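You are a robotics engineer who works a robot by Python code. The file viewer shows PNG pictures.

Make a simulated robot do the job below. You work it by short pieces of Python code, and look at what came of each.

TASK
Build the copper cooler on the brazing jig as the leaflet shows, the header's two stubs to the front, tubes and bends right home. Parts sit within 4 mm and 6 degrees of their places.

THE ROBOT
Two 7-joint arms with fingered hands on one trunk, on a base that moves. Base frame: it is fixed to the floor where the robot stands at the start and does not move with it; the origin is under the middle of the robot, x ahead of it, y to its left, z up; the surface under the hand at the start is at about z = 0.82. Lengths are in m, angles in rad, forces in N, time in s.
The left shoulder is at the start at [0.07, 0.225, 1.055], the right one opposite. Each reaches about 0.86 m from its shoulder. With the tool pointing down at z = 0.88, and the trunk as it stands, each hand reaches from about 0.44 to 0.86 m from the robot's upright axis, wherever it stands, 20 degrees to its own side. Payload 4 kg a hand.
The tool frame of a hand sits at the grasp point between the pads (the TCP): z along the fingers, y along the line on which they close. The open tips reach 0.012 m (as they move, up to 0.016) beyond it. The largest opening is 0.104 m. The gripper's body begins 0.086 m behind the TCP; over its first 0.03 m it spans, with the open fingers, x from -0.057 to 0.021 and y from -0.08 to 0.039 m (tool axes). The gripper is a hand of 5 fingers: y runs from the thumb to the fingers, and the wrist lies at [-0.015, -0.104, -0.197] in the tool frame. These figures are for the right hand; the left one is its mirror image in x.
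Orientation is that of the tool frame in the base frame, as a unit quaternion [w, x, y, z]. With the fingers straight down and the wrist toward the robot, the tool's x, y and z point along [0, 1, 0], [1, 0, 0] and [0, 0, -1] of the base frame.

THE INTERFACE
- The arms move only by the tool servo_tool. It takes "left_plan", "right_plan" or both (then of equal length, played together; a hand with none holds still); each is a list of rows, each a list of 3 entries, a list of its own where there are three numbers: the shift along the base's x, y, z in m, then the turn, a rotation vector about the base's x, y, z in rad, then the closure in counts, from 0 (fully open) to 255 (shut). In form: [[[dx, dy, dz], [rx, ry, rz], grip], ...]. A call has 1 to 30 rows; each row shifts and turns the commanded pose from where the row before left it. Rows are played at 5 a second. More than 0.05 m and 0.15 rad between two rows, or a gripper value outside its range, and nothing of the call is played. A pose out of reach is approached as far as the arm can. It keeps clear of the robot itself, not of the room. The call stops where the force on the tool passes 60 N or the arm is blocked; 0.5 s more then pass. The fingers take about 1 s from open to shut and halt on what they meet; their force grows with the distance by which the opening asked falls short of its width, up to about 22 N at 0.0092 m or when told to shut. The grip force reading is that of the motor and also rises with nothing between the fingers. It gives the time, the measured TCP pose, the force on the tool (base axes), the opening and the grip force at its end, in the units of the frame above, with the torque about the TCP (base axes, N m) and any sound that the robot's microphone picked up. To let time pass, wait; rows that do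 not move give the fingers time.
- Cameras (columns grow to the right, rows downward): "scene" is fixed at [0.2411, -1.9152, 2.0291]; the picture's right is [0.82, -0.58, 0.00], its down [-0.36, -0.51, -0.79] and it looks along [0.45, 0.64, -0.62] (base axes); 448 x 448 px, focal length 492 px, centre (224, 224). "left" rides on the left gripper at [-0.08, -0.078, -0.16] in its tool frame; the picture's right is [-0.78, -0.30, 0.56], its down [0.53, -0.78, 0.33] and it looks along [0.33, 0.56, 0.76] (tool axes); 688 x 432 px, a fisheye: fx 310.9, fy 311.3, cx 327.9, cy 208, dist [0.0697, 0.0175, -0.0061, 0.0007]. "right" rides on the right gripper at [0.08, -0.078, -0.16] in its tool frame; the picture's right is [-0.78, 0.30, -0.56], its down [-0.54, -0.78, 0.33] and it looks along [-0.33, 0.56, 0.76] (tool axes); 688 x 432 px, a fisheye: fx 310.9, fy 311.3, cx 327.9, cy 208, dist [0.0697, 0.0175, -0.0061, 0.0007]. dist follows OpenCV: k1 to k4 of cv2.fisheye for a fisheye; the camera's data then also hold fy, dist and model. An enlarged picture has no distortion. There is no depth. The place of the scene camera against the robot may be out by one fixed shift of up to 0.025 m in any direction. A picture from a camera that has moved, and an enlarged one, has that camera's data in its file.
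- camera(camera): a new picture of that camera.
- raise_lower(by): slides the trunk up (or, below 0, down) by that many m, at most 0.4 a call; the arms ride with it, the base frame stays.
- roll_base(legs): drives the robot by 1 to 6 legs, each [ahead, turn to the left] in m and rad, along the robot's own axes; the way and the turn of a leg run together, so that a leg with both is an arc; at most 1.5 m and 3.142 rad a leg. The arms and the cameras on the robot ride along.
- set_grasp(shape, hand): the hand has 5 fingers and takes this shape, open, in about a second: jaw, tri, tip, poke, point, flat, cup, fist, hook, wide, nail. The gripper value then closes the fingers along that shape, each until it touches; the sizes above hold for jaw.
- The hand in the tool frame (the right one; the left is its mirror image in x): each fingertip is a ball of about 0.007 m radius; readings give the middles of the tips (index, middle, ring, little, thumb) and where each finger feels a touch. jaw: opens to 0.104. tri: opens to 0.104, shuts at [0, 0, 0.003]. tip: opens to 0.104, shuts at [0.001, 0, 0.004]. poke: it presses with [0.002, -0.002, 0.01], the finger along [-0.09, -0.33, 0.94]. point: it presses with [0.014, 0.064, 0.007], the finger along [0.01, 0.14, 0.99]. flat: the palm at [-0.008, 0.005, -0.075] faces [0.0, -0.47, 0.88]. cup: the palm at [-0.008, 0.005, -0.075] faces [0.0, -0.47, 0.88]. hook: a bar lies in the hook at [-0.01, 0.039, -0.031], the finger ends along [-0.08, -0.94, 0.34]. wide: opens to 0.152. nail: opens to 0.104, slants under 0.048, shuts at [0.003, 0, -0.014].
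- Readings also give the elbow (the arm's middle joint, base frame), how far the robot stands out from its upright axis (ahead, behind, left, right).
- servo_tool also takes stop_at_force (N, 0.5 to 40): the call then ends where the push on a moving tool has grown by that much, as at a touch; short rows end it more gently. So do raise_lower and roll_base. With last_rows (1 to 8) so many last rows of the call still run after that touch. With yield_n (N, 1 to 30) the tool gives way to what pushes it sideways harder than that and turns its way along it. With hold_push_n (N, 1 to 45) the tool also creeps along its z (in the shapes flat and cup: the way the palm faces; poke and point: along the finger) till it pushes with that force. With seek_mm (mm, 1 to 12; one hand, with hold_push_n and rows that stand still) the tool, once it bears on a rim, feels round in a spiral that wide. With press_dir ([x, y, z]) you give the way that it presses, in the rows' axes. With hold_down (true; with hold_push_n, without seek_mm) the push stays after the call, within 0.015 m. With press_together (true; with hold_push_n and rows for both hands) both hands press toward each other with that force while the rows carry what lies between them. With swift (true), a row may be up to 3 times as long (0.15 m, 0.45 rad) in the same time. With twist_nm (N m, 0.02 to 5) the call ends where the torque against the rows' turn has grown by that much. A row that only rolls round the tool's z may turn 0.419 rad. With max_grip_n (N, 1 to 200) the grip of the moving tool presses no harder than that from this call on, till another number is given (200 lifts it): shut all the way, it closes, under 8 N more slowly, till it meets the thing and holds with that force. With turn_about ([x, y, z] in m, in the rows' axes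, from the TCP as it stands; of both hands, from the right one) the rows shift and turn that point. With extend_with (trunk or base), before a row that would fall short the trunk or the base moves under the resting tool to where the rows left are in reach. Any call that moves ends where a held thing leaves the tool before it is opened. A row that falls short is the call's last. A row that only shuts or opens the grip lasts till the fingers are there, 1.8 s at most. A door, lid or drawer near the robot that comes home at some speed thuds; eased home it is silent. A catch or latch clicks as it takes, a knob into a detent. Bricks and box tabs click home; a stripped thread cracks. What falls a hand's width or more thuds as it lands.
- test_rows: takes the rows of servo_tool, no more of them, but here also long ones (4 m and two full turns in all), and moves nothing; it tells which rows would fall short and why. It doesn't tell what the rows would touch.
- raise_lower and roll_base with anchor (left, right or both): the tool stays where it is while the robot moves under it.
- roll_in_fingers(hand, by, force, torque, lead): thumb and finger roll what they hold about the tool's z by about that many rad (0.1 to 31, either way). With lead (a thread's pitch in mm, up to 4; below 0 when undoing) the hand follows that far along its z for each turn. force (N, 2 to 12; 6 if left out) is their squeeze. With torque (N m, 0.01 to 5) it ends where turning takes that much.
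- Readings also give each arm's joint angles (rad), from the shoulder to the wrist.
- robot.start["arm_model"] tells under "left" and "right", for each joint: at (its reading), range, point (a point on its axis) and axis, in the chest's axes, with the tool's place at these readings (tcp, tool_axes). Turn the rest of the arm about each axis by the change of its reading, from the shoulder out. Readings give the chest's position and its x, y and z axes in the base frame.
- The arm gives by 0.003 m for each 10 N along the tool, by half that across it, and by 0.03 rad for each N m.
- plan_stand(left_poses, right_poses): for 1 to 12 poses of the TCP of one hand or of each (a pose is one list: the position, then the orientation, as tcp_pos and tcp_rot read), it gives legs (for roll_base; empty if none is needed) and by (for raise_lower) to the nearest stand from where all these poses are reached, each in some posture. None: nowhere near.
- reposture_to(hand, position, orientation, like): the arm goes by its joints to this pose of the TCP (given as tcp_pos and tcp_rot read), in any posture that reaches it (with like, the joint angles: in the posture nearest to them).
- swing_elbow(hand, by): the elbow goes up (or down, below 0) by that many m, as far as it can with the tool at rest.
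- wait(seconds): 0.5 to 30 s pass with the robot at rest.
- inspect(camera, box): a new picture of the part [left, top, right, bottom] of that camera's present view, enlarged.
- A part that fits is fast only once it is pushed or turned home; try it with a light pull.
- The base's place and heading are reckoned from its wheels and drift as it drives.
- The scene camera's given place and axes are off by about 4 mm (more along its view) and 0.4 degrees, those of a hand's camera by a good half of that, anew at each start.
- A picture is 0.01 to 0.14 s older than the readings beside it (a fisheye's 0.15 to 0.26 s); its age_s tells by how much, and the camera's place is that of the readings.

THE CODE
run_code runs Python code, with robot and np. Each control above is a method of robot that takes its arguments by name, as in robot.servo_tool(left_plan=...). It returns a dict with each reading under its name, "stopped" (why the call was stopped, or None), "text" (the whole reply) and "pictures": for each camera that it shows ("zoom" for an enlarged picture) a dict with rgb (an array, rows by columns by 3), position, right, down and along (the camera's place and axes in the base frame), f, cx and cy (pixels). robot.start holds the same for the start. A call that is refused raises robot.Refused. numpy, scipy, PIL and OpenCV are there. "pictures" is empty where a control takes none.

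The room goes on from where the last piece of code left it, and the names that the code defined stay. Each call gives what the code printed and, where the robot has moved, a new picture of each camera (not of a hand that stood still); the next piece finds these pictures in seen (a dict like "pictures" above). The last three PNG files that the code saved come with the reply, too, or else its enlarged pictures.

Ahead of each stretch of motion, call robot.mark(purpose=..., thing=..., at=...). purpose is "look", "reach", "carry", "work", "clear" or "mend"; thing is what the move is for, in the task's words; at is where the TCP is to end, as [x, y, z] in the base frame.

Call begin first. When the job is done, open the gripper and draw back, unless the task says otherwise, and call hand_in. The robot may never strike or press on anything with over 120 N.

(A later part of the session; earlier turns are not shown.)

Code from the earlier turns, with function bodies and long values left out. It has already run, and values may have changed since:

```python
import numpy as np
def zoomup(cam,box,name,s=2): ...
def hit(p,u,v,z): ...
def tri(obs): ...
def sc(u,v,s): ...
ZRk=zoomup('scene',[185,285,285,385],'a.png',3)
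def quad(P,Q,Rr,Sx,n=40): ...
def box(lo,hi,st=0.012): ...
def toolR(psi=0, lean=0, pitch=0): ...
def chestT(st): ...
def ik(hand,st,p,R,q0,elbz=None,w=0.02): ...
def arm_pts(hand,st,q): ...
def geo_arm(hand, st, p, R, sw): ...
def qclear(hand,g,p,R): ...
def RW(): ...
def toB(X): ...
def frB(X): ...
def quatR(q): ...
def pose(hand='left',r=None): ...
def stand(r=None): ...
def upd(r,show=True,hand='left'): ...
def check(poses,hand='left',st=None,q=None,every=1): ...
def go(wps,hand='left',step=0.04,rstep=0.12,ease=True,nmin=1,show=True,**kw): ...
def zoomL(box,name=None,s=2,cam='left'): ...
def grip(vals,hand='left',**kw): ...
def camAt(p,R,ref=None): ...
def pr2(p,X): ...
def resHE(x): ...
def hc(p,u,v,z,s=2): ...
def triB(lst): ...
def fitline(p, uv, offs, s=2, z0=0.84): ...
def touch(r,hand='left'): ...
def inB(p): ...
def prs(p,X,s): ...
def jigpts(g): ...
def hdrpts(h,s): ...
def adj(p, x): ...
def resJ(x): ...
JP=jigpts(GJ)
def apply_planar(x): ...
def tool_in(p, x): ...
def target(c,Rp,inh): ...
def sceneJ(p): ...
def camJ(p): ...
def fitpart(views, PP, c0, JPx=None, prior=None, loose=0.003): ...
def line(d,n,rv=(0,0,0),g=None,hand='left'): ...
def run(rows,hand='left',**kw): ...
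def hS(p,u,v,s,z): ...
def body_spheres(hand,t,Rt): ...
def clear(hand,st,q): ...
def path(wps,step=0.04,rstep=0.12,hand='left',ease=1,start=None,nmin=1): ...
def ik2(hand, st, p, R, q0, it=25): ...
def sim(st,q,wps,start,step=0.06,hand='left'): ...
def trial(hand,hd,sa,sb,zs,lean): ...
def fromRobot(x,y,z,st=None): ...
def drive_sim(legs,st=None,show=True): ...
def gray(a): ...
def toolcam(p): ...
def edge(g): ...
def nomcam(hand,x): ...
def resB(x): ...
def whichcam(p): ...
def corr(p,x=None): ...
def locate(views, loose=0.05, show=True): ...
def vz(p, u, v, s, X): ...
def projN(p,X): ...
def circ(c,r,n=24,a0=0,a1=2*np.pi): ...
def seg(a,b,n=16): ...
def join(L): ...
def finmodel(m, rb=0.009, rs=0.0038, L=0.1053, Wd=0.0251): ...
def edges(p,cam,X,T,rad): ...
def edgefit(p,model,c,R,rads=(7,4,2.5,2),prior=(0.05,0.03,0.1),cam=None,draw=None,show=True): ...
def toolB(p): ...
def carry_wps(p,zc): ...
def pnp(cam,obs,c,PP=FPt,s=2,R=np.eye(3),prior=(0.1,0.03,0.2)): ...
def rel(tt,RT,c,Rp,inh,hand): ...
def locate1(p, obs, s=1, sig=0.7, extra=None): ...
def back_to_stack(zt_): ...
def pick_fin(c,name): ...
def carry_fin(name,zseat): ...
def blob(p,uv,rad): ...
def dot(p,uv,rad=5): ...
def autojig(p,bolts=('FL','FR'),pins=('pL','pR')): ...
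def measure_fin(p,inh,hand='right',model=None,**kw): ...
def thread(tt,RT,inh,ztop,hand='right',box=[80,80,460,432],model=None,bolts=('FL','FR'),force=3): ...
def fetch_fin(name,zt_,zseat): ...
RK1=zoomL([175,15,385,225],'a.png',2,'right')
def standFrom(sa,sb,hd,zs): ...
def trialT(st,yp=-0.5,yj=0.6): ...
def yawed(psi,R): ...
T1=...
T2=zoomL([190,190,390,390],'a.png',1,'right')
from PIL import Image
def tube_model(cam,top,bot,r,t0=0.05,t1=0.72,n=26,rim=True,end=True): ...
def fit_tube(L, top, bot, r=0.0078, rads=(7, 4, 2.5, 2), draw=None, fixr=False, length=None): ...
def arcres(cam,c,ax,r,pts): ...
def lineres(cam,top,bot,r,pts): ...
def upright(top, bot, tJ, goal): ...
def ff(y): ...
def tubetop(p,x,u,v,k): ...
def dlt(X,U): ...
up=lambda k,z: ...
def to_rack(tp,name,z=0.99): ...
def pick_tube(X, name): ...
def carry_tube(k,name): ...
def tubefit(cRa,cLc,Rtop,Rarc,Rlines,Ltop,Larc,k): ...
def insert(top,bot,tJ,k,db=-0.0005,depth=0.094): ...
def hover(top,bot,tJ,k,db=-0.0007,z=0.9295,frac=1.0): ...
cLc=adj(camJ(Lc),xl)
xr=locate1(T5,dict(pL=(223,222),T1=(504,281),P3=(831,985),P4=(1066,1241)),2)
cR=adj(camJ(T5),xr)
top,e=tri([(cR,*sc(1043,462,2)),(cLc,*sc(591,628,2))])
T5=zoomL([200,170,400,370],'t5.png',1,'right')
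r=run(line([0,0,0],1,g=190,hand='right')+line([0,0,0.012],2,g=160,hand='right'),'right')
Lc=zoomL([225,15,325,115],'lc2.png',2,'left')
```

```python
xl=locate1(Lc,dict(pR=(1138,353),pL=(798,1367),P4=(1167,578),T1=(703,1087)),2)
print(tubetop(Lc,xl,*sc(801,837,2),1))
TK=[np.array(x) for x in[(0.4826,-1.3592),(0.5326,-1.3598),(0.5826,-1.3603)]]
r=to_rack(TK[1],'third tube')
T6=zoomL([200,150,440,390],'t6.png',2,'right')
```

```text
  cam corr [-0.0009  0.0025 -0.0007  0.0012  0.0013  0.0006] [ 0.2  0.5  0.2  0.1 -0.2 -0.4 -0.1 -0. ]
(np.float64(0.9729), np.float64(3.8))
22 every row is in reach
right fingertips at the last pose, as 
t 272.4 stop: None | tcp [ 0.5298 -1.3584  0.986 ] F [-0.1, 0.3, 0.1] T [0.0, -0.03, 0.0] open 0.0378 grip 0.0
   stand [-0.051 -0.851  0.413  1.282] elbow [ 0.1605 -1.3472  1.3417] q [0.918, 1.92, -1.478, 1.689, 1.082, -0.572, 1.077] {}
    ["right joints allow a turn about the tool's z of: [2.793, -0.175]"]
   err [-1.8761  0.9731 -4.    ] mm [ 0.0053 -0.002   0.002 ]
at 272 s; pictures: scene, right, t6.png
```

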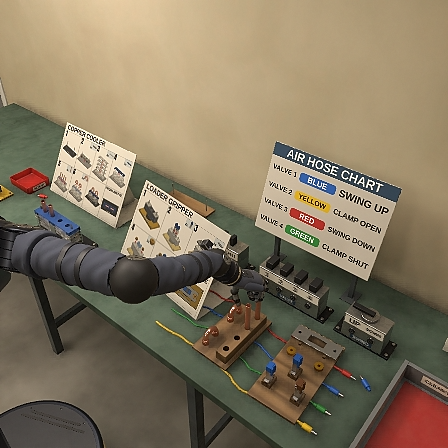

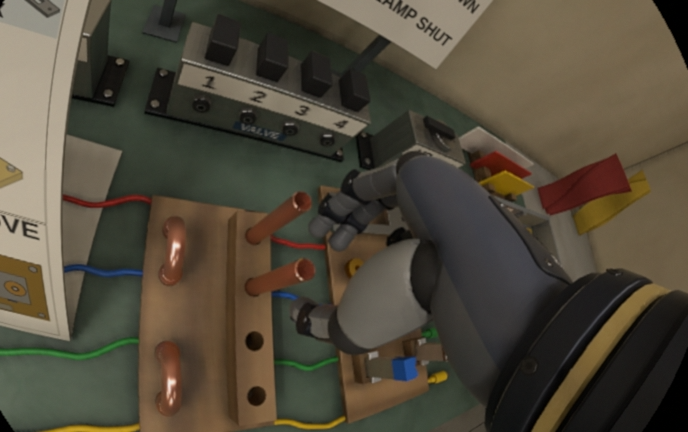

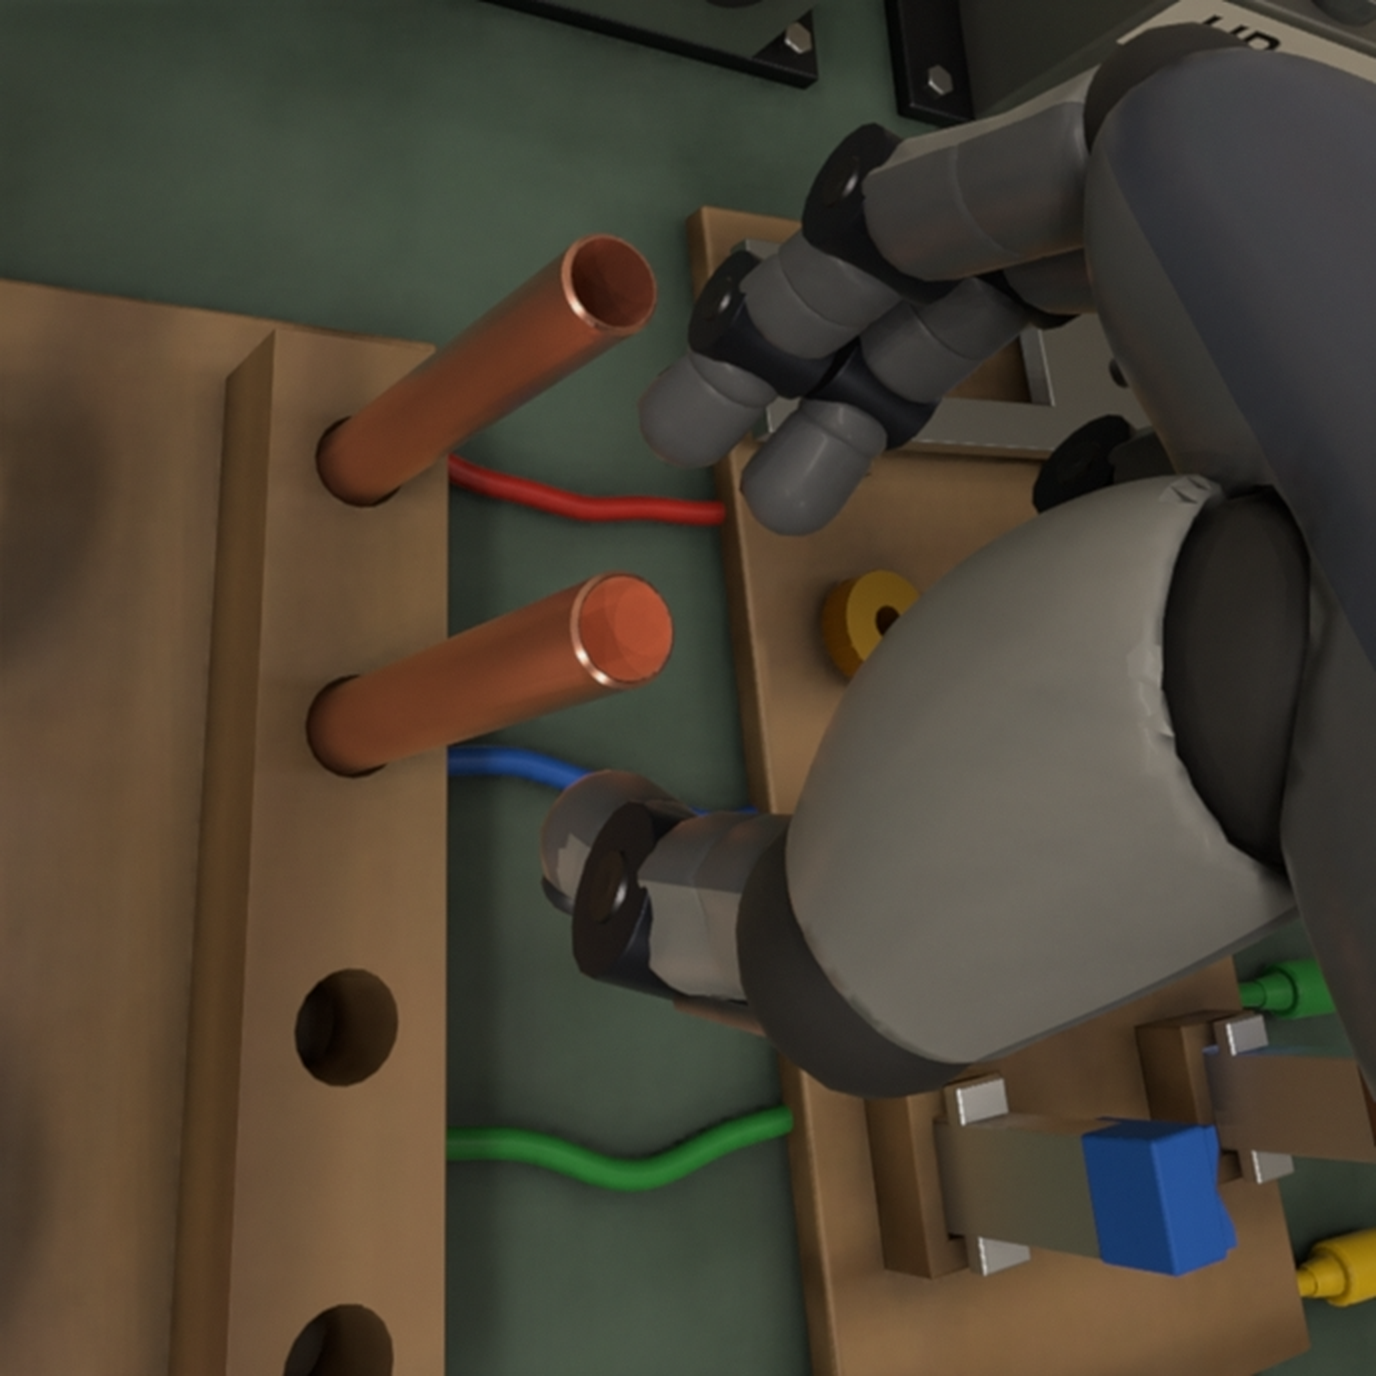

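```python
Zt=zoomL([280,185,330,290],'zt.png',1,'right')
ims=[Image.fromarray(x['rgb']).resize((688,688)) for x in(T1,T2,RK1,ZRk)]
Image.fromarray(np.vstack([np.hstack([np.array(i) for i in ims[:2]]),np.hstack([np.array(i) for i in ims[2:]])])).save('old.png')
Zs=zoomup('scene',[225,280,285,340],'zs.png',2)
```

```text
at 272 s; pictures: zt.png, old.png, zs.png
```

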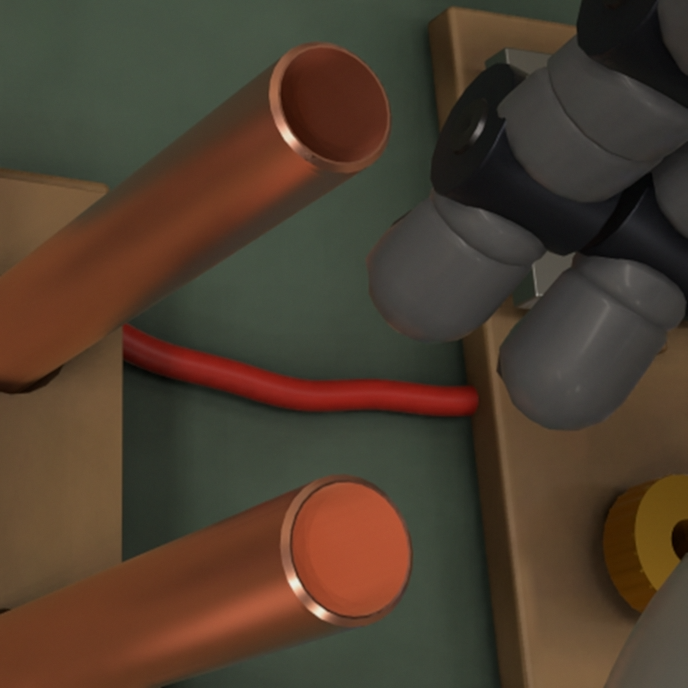

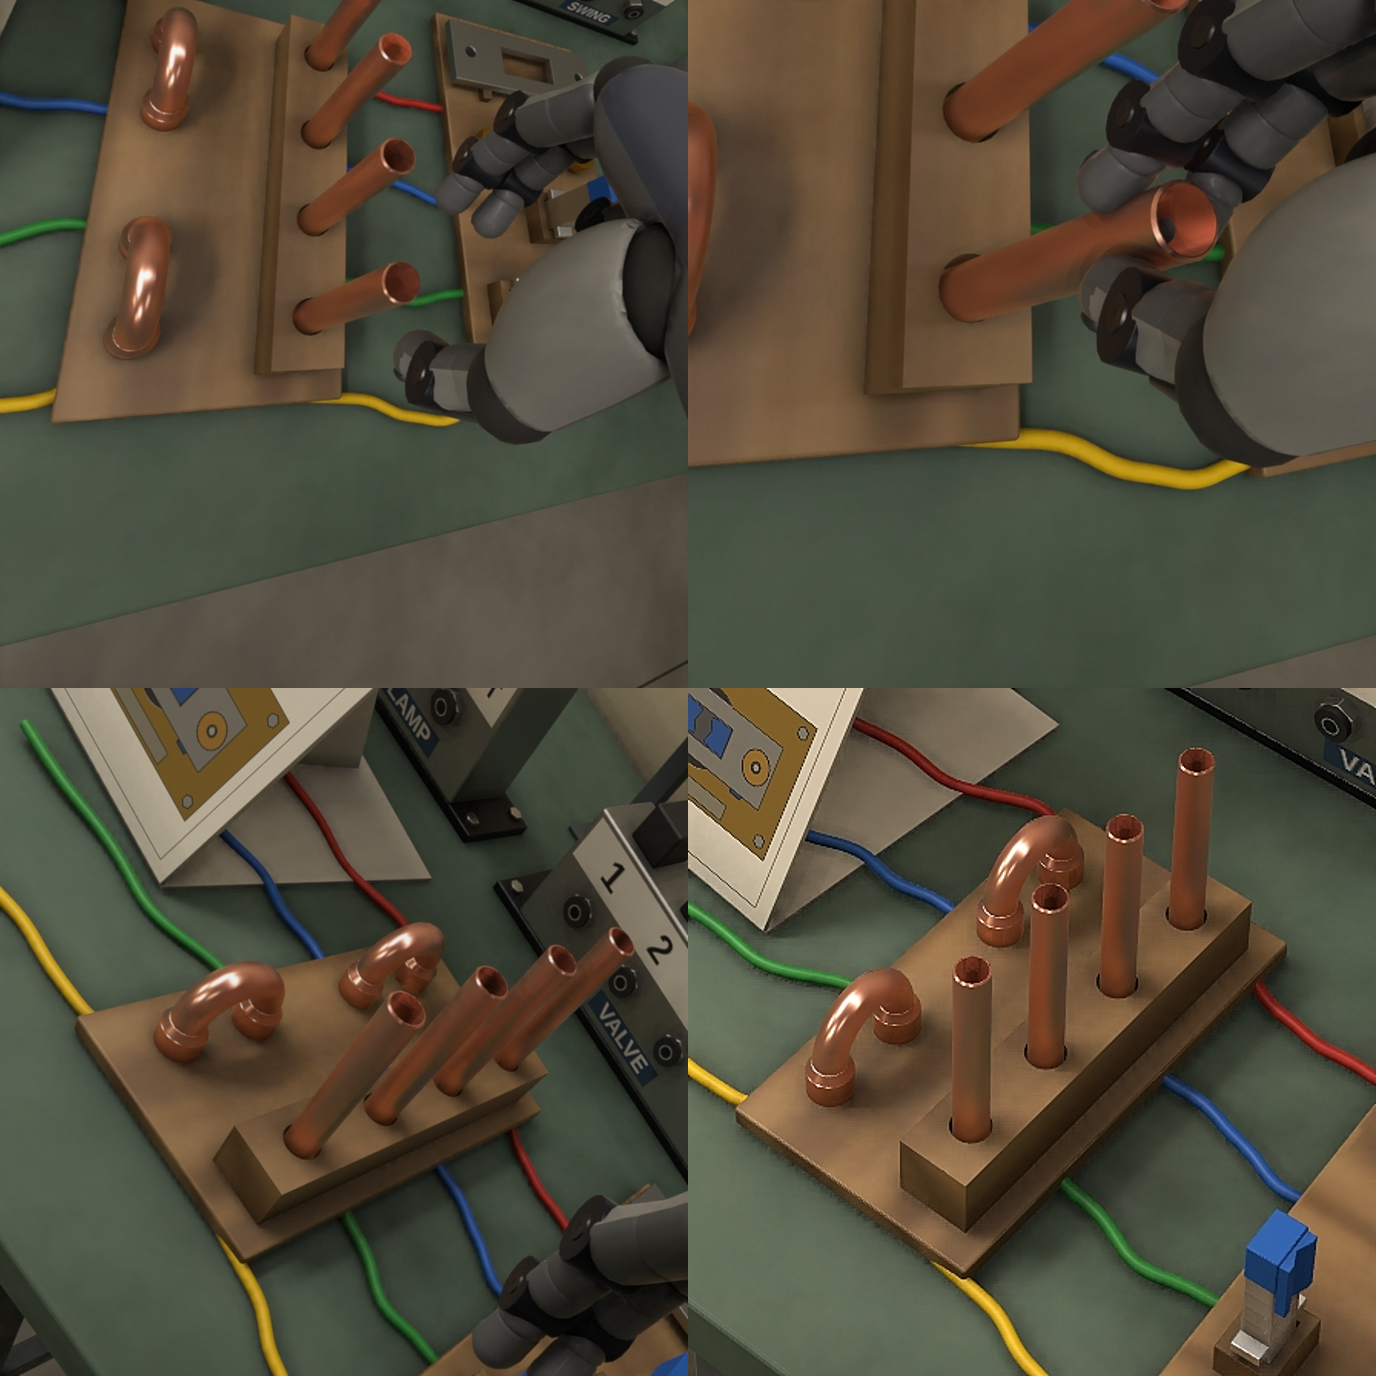

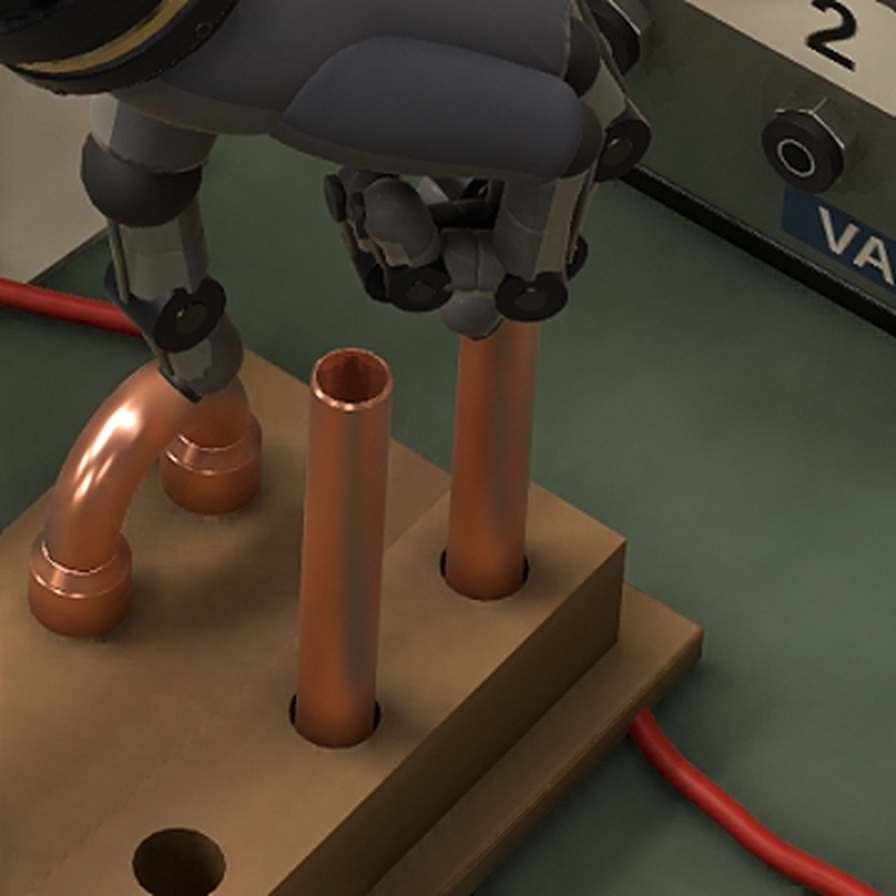

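```python
cT=camJ(T6); tt,RT=toolB(T6)
X=hit(cT,*sc(622,630,2),0.963); Xh=hit(cT,*sc(356,726,2),0.865); print(X,Xh,RT.T@(X-tt))
r=pick_tube((X+Xh)/2+[0,0.0005,0],'third tube')
print(r['right_fingertips'])
tc=touch(r,'right')[0]; assert tc.count('[')==4
r=carry_tube(2,'third tube'); print(touch(r,'right'),r['right_fingertips'])
Ra0=zoomL([225,225,355,335],None,1,'right')
r=upd(robot.wait(seconds=0.7),False,'right')
T4=zoomL([110,150,370,410],'t4.png',2,'right')
Ra=zoomL([225,225,355,335],None,1,'right')
Image.fromarray(np.hstack([Ra['rgb'],Ra0['rgb']])).save('ra2.png')
Lc=zoomL([235,0,335,100],'lc2.png',2,'left')
```

```text
[ 0.5332 -1.3612  0.963 ] [ 0.5331 -1.3611  0.865 ] [-0.0012  0.0042  0.023 ]
t 273.7 stop: None | tcp [ 0.5346 -1.3618  0.9521] F [-0.4, -0.2, -0.1] T [0.01, 0.0, -0.01] open 0.035 grip 0.0
   stand [-0.051 -0.851  0.413  1.282] elbow [ 0.1846 -1.3439  1.3277] q [0.904, 1.852, -1.543, 1.632, 0.993, -0.518, 1.166] {}
    ["right joints allow a turn about the tool's z of: [2.618, -0.175]"]
   err [ 1.8752 -1.3617  2.1   ] mm [-0.0016  0.0036  0.002 ]
t 275.6 stop: None | tcp [ 0.5345 -1.362   0.9518] F [-0.4, -0.4, 0.1] T [-0.04, -0.01, 0.02] open 0.01 grip 8.8
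   stand [-0.051 -0.851  0.413  1.282] elbow [ 0.1846 -1.3439  1.3277] q [0.904, 1.852, -1.545, 1.632, 0.993, -0.518, 1.168] {}
    ["right joints allow a turn about the tool's z of: [2.618, -0.175]"]
[[0.0099, 0.009, 0.0037], [-0.0096, 0.01, 0.0016], [-0.0254, -0.0072, -0.0583], [-0.0364, -0.0082, -0.0648], [-0.0004, -0.0131, 0.0015]]
['right_touch: [[0.0052, 0.0063, 0.0037], [-0.0065, 0.0058, 0.0025], -, -, [0.0003, -0.0083, 0.002]]']
[[0.0099, 0.009, 0.0037], [-0.0096, 0.01, 0.0016], [-0.0254, -0.0072, -0.0583], [-0.0364, -0.0082, -0.0648], [-0.0004, -0.0131, 0.0015]]
26 every row is in reach
right fi
t 281.2 stop: None | tcp [ 0.4479 -0.5664  1.0548] F [-0.5, -0.3, -0.7] T [-0.03, 0.03, -0.02] open 0.0096 grip 6.6
   stand [-0.051 -0.851  0.413  1.282] elbow [ 0.3996 -0.9166  1.1892] q [1.274, 0.119, -1.306, 1.566, 0.618, -1.663, 1.337] {}
    ["right joints allow a turn about the tool's z of: [1.396, -2.618]"]
   err [-0.8036  1.5883  0.8   ] mm [ 0.0059 -0.0054 -0.0027]
['right_touch: [[0.004, 0.0063, 0.0038], [-0.0054, 0.0054, 0.0038], -, -, [-0.0008, -0.0064, 0.0022]]'] [[0.008, 0.0092, 0.0044], [-0.0095, 0.0098, 0.0037], [-0.025, -0.0052, -0.0652], [-0.0368, -0.0061, -0.0704], [-0.0004, -0.0131, 0.0015]]
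at 282 s; pictures: scene, right, t4.png, ra2.png, lc2.png
```

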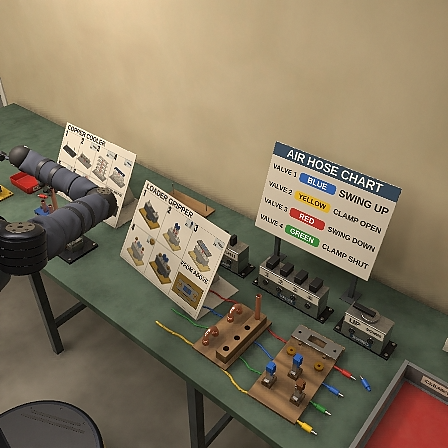

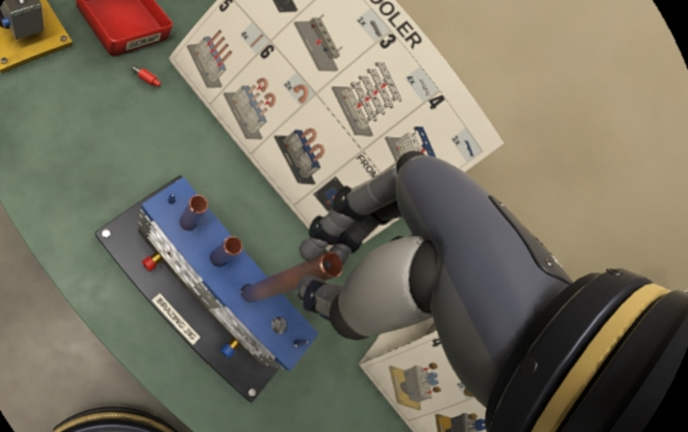

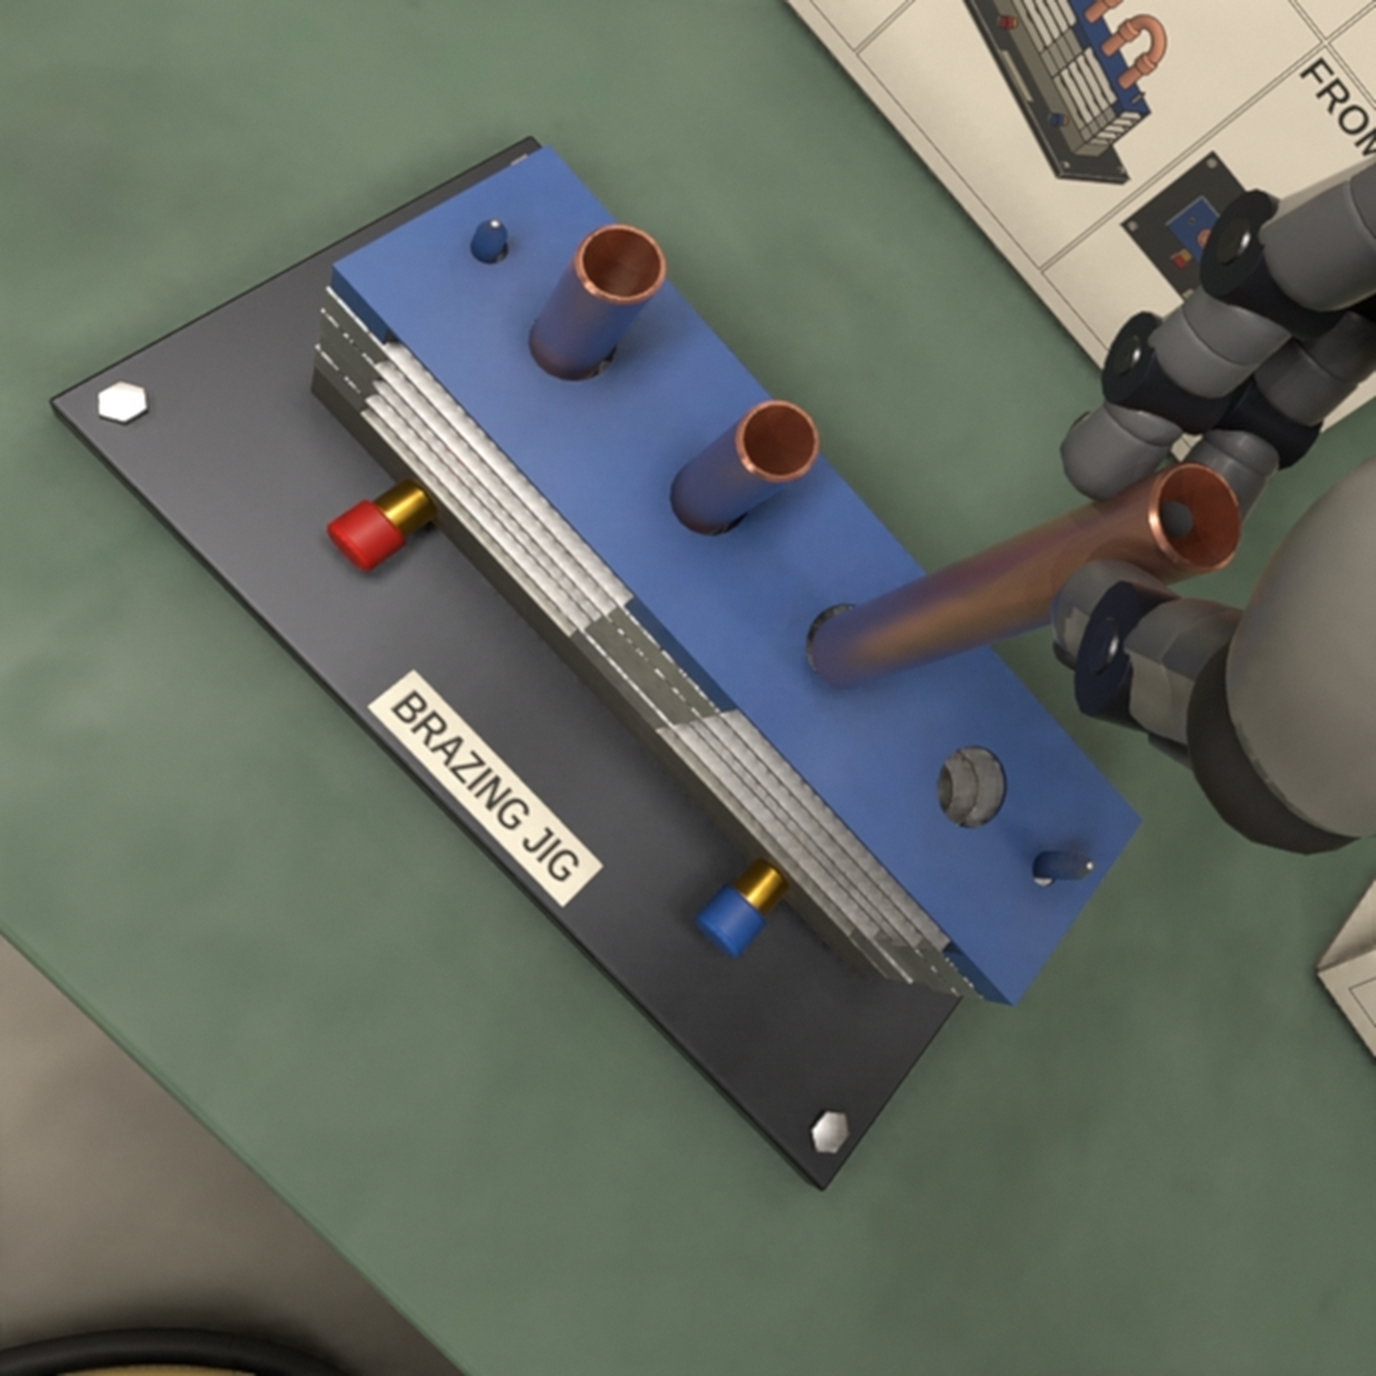

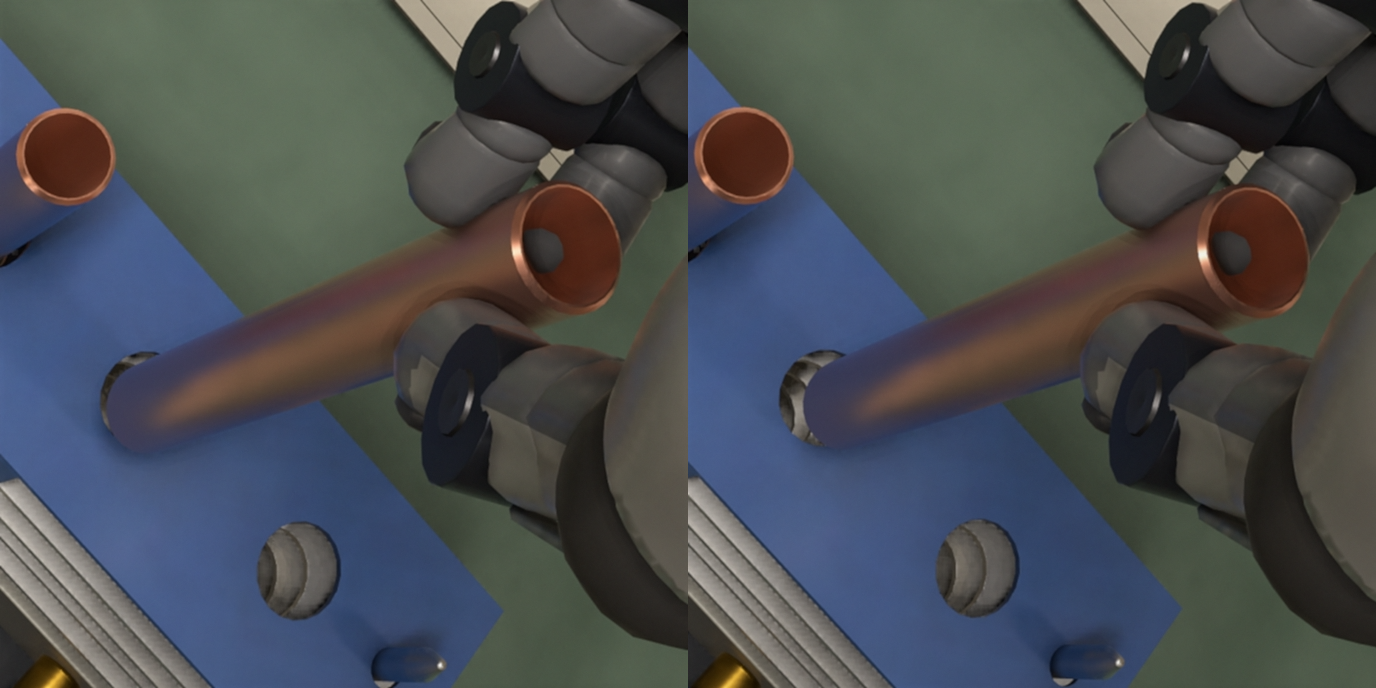

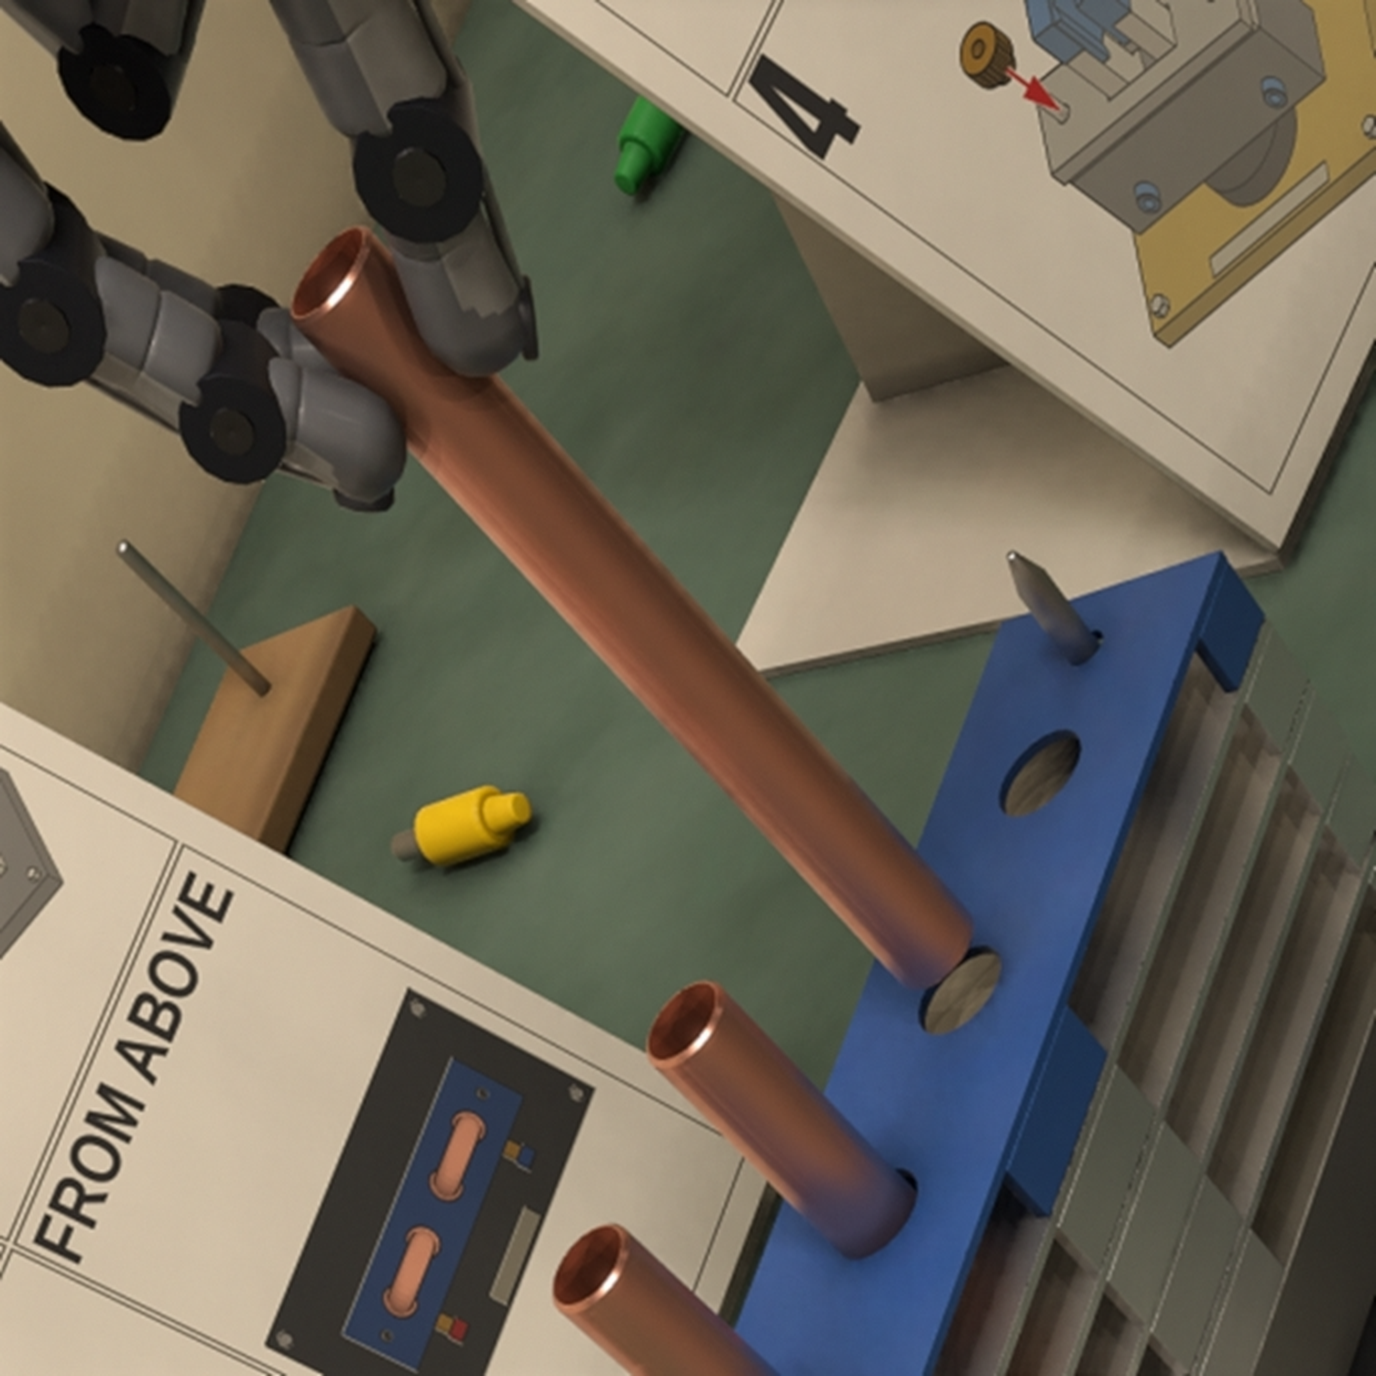

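```python
xr=locate1(T4,dict(FL=(122,402),FR=(830,1131),pL=(494,225),pR=(1090,867),T1=(620,263),P4=(971,786)),2)
xl=locate1(Lc,dict(pR=(1012,555),P3=(961,990),P4=(1040,773),T1=(591,1268)),2)
cRa=adj(camJ(Ra),xr); cLc=adj(camJ(Lc),xl)
top,bot=tubefit(cRa,cLc,(566,248),[(106,407),(112,431),(127,446),(147,451),(112,382)],[(160,355),(445,229),(320,400),(245,318),(392,376)],(334,274),[(972,930),(965,953),(945,976),(921,987)],2)
T2_,e=tri([(cRa,66,157),(cLc,*sc(686,1023,2))]); print('tube2 top',T2_,e,tool_in(T4,xr)[0],hit(cRa,298,570,0.9267)); JP['T2']=list(T2_)
```

```text
cam corr [ 0.0003 -0.0003  0.0005  0.0013  0.      0.    ] [-0.3 -0.4  0.2  0.2 -0.3 -0.7 -0.9 -0.6  0.4  0.8  0.9  0.5]
  cam corr [-0.0009  0.0009 -0.0005  0.0013  0.001  -0.001 ] [ 0.3  0.6 -0.  -0.3  0.  -0.2 -0.2  0. ]
top [ 0.4498 -0.5671  1.0664] bot [ 0.4463 -0.5675  0.9368] 0.1296 [1.5296 0.1776]
[ 0.   0.  -0.4 -1.2  1.3 -1.1  0.7  1.1  0.6 -1.8 -0.2  0.2 -1.8 -0.9  0.4  1.7 -1.9  2.6  1.6]
tube2 top [ 0.4505 -0.5232  0.9733] [np.float64(9.343353593523833e-05), np.float64(9.343353593513356e-05)] [ 0.4483 -0.5666  1.0556] [ 0.4499 -0.6119  0.9267]
at 282 s; pictures: none, as the robot has not moved
```

```python
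d,rv=hover(top,bot,tool_in(T4,xr)[0],2,db=-0.0009,z=0.9295)
rows=[[list(map(float,RW()@d*w)),list(map(float,RW()@rv*w)),238] for w in(0.15,0.3,0.3,0.17,0.08)]+line([0,0,0],1,hand='right')
r=run(rows,'right'); print(touch(r,'right'),r['right_fingertips'])
Ra=zoomL([225,225,355,335],'ra2.png',1,'right')
Lc=zoomL([235,0,335,100],'lc2.png',2,'left')
```

```text
[ 0.0005 -0.0008 -0.0073] [ 0.0031 -0.0267 -0.    ]
t 283.6 stop: None | tcp [ 0.4474 -0.5679  1.0474] F [-0.3, -0.1, -1.2] T [-0.01, 0.02, -0.01] open 0.0095 grip 6.4
   stand [-0.051 -0.851  0.413  1.282] elbow [ 0.403  -0.9193  1.1876] q [1.262, 0.12, -1.326, 1.576, 0.588, -1.66, 1.347] {}
    ["right joints allow a turn about the tool's z of: [1.396, -2.618]"]
['right_touch: [[0.0055, 0.0061, 0.0041], [-0.0074, 0.0068, 0.0024], -, -, [-0.0006, -0.006, 0.0017]]'] [[0.0094, 0.0091, 0.004], [-0.0095, 0.0098, 0.0037], [-0.0249, -0.0043, -0.0652], [-0.0368, -0.0061, -0.0704], [-0.0004, -0.0131, 0.0015]]
at 284 s; pictures: scene, right, ra2.png, lc2.png
```

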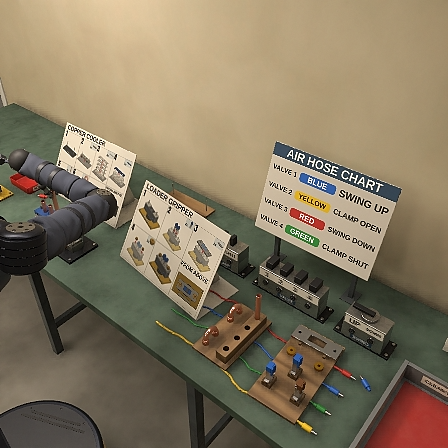

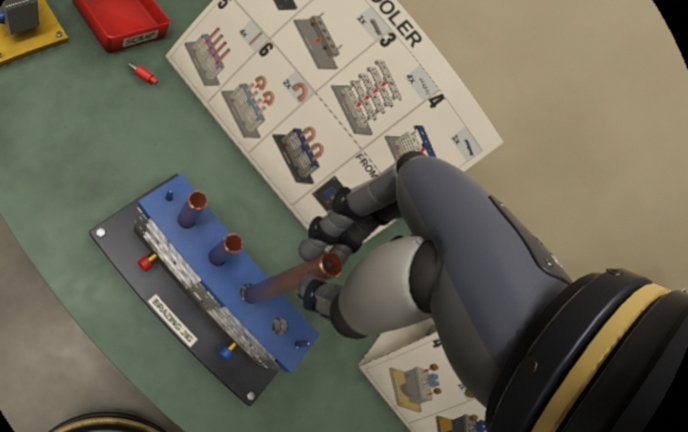

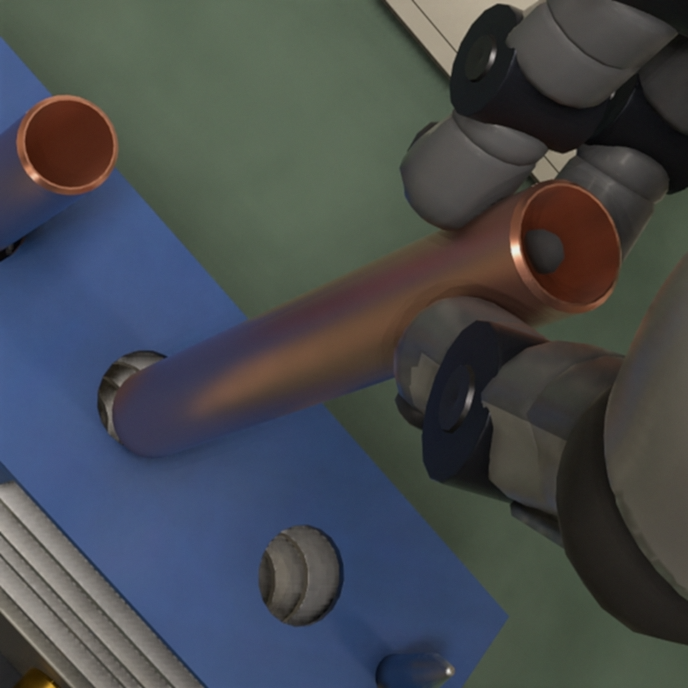

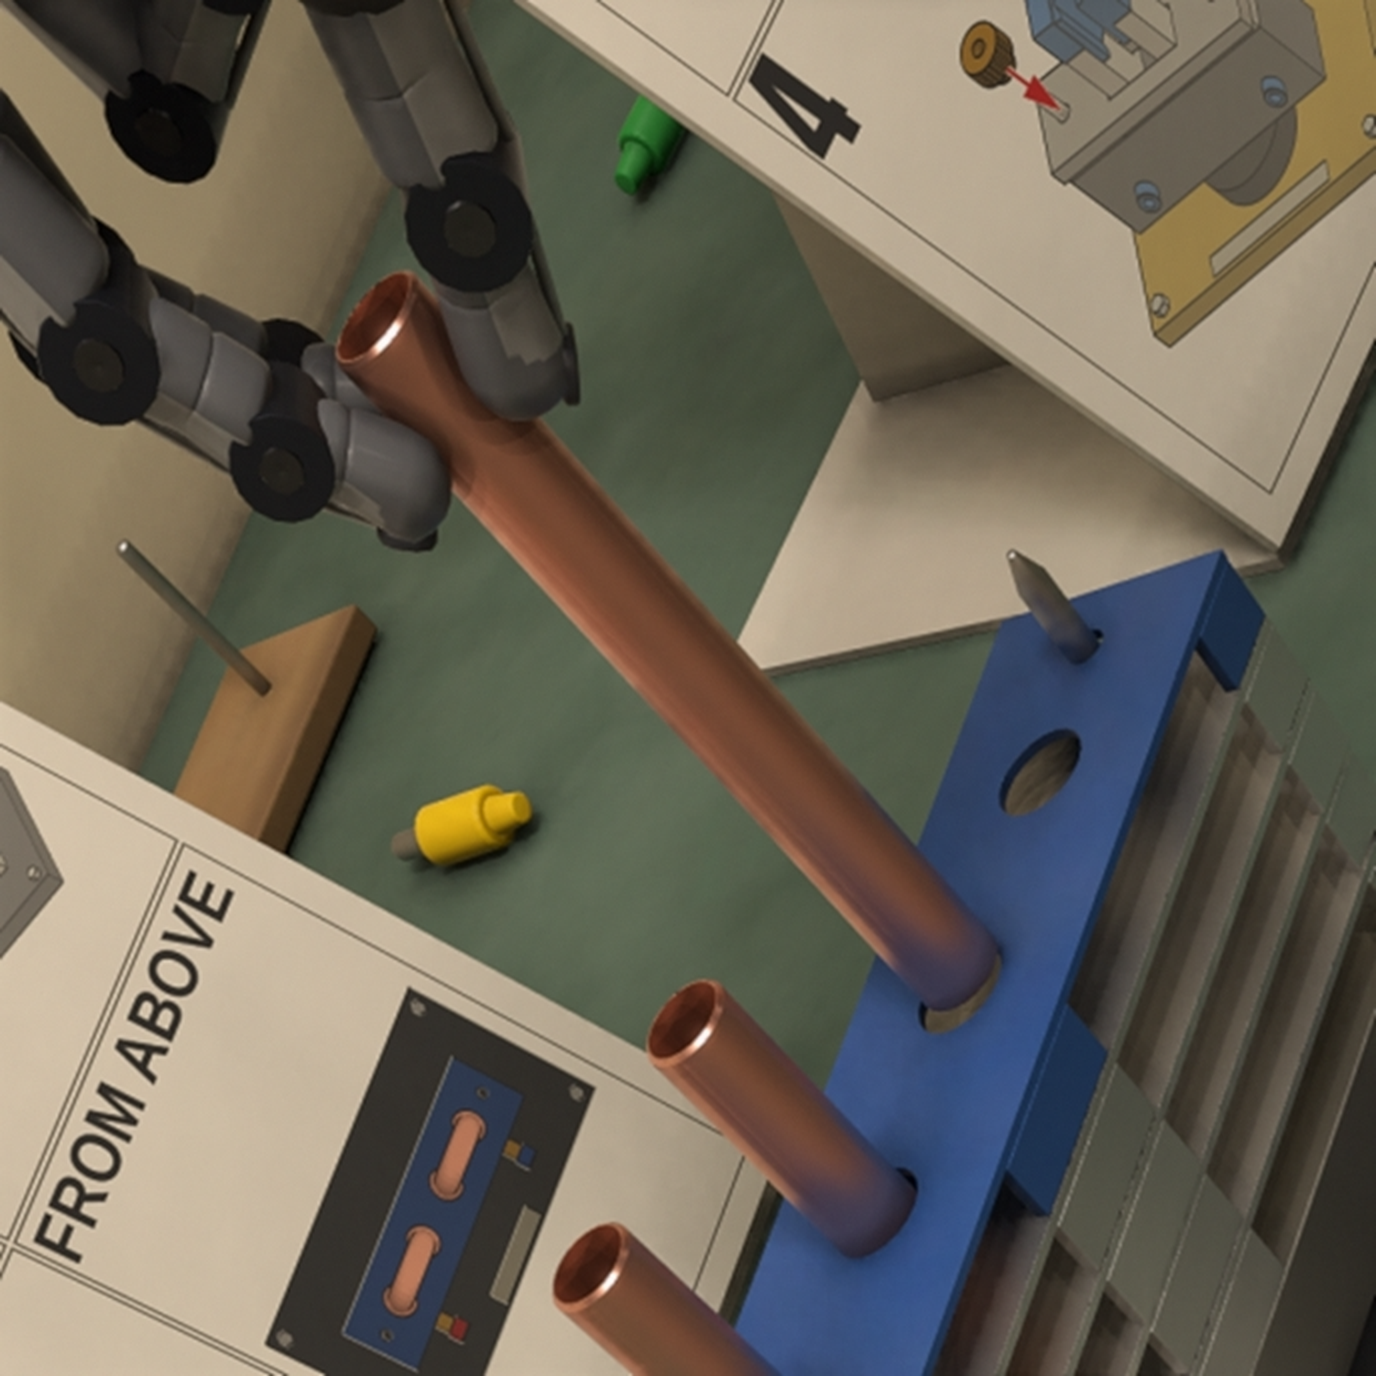

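```python
xr=locate1(Ra,dict(P4=(301,576),T2=(67,145),pR=(450,671)),1); cRa=adj(camJ(Ra),xr); cLc=adj(camJ(Lc),xl)
top,bot=tubefit(cRa,cLc,(565,246),[(113,413),(119,437),(134,452),(155,457),(119,388)],[(168,357),(445,230),(328,401),(247,321),(393,376)],(379,317),[(997,953),(990,976),(970,998),(945,1009)],2)
d,rv=hover(top,bot,tool_in(Ra,xr)[0],2,db=-0.0009,z=0.9285)
rows=[[list(map(float,RW()@d*w)),list(map(float,RW()@rv*w)),238] for w in(0.3,0.45,0.25)]+line([0,0,0],1,hand='right')
r=run(rows,'right'); print(touch(r,'right'),r['right_fingertips'])
Ra=zoomL([225,225,355,335],'ra2.png',1,'right')
Lc=zoomL([235,0,335,100],'lc2.png',2,'left')
```

```text
cam corr [ 0.0022 -0.0005 -0.0007  0.0004 -0.0004 -0.0013] [ 0.9 -0.3  0.1  0.1 -1.   0.2]
top [ 0.4493 -0.5675  1.0587] bot [ 0.4495 -0.5706  0.9287] 0.1301 [-0.1054  1.3509]
[-0.7 -0.   0.1 -0.2  0.1  0.1  1.4  1.2  0.4 -0.3 -1.4  0.  -0.9 -2.6  0.5  1.5 -1.6  3.5  2.7]
[ 0.0007 -0.0002 -0.0002] [ 0.0236  0.0018 -0.    ]
t 284.6 stop: None | tcp [ 0.4476 -0.5678  1.0474] F [-0.1, -0.5, -0.4] T [-0.03, -0.01, -0.02] open 0.0095 grip 6.2
   stand [-0.051 -0.851  0.413  1.282] elbow [ 0.3995 -0.9228  1.1828] q [1.253, 0.136, -1.318, 1.593, 0.581, -1.642, 1.36] {}
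    ["right joints allow a turn about the tool's z of: [1.571, -2.618]"]
['right_touch: [[0.0038, 0.0062, 0.0037], [-0.0056, 0.0059, 0.005], -, -, [-0.0006, -0.0076, 0.0031]]'] [[0.0094, 0.0091, 0.004], [-0.0095, 0.0098, 0.0037], [-0.0249, -0.0043, -0.0652], [-0.0366, -0.0063, -0.0712], [-0.0004, -0.0131, 0.0015]]
at 285 s; pictures: scene, ra2.png, lc2.png
```

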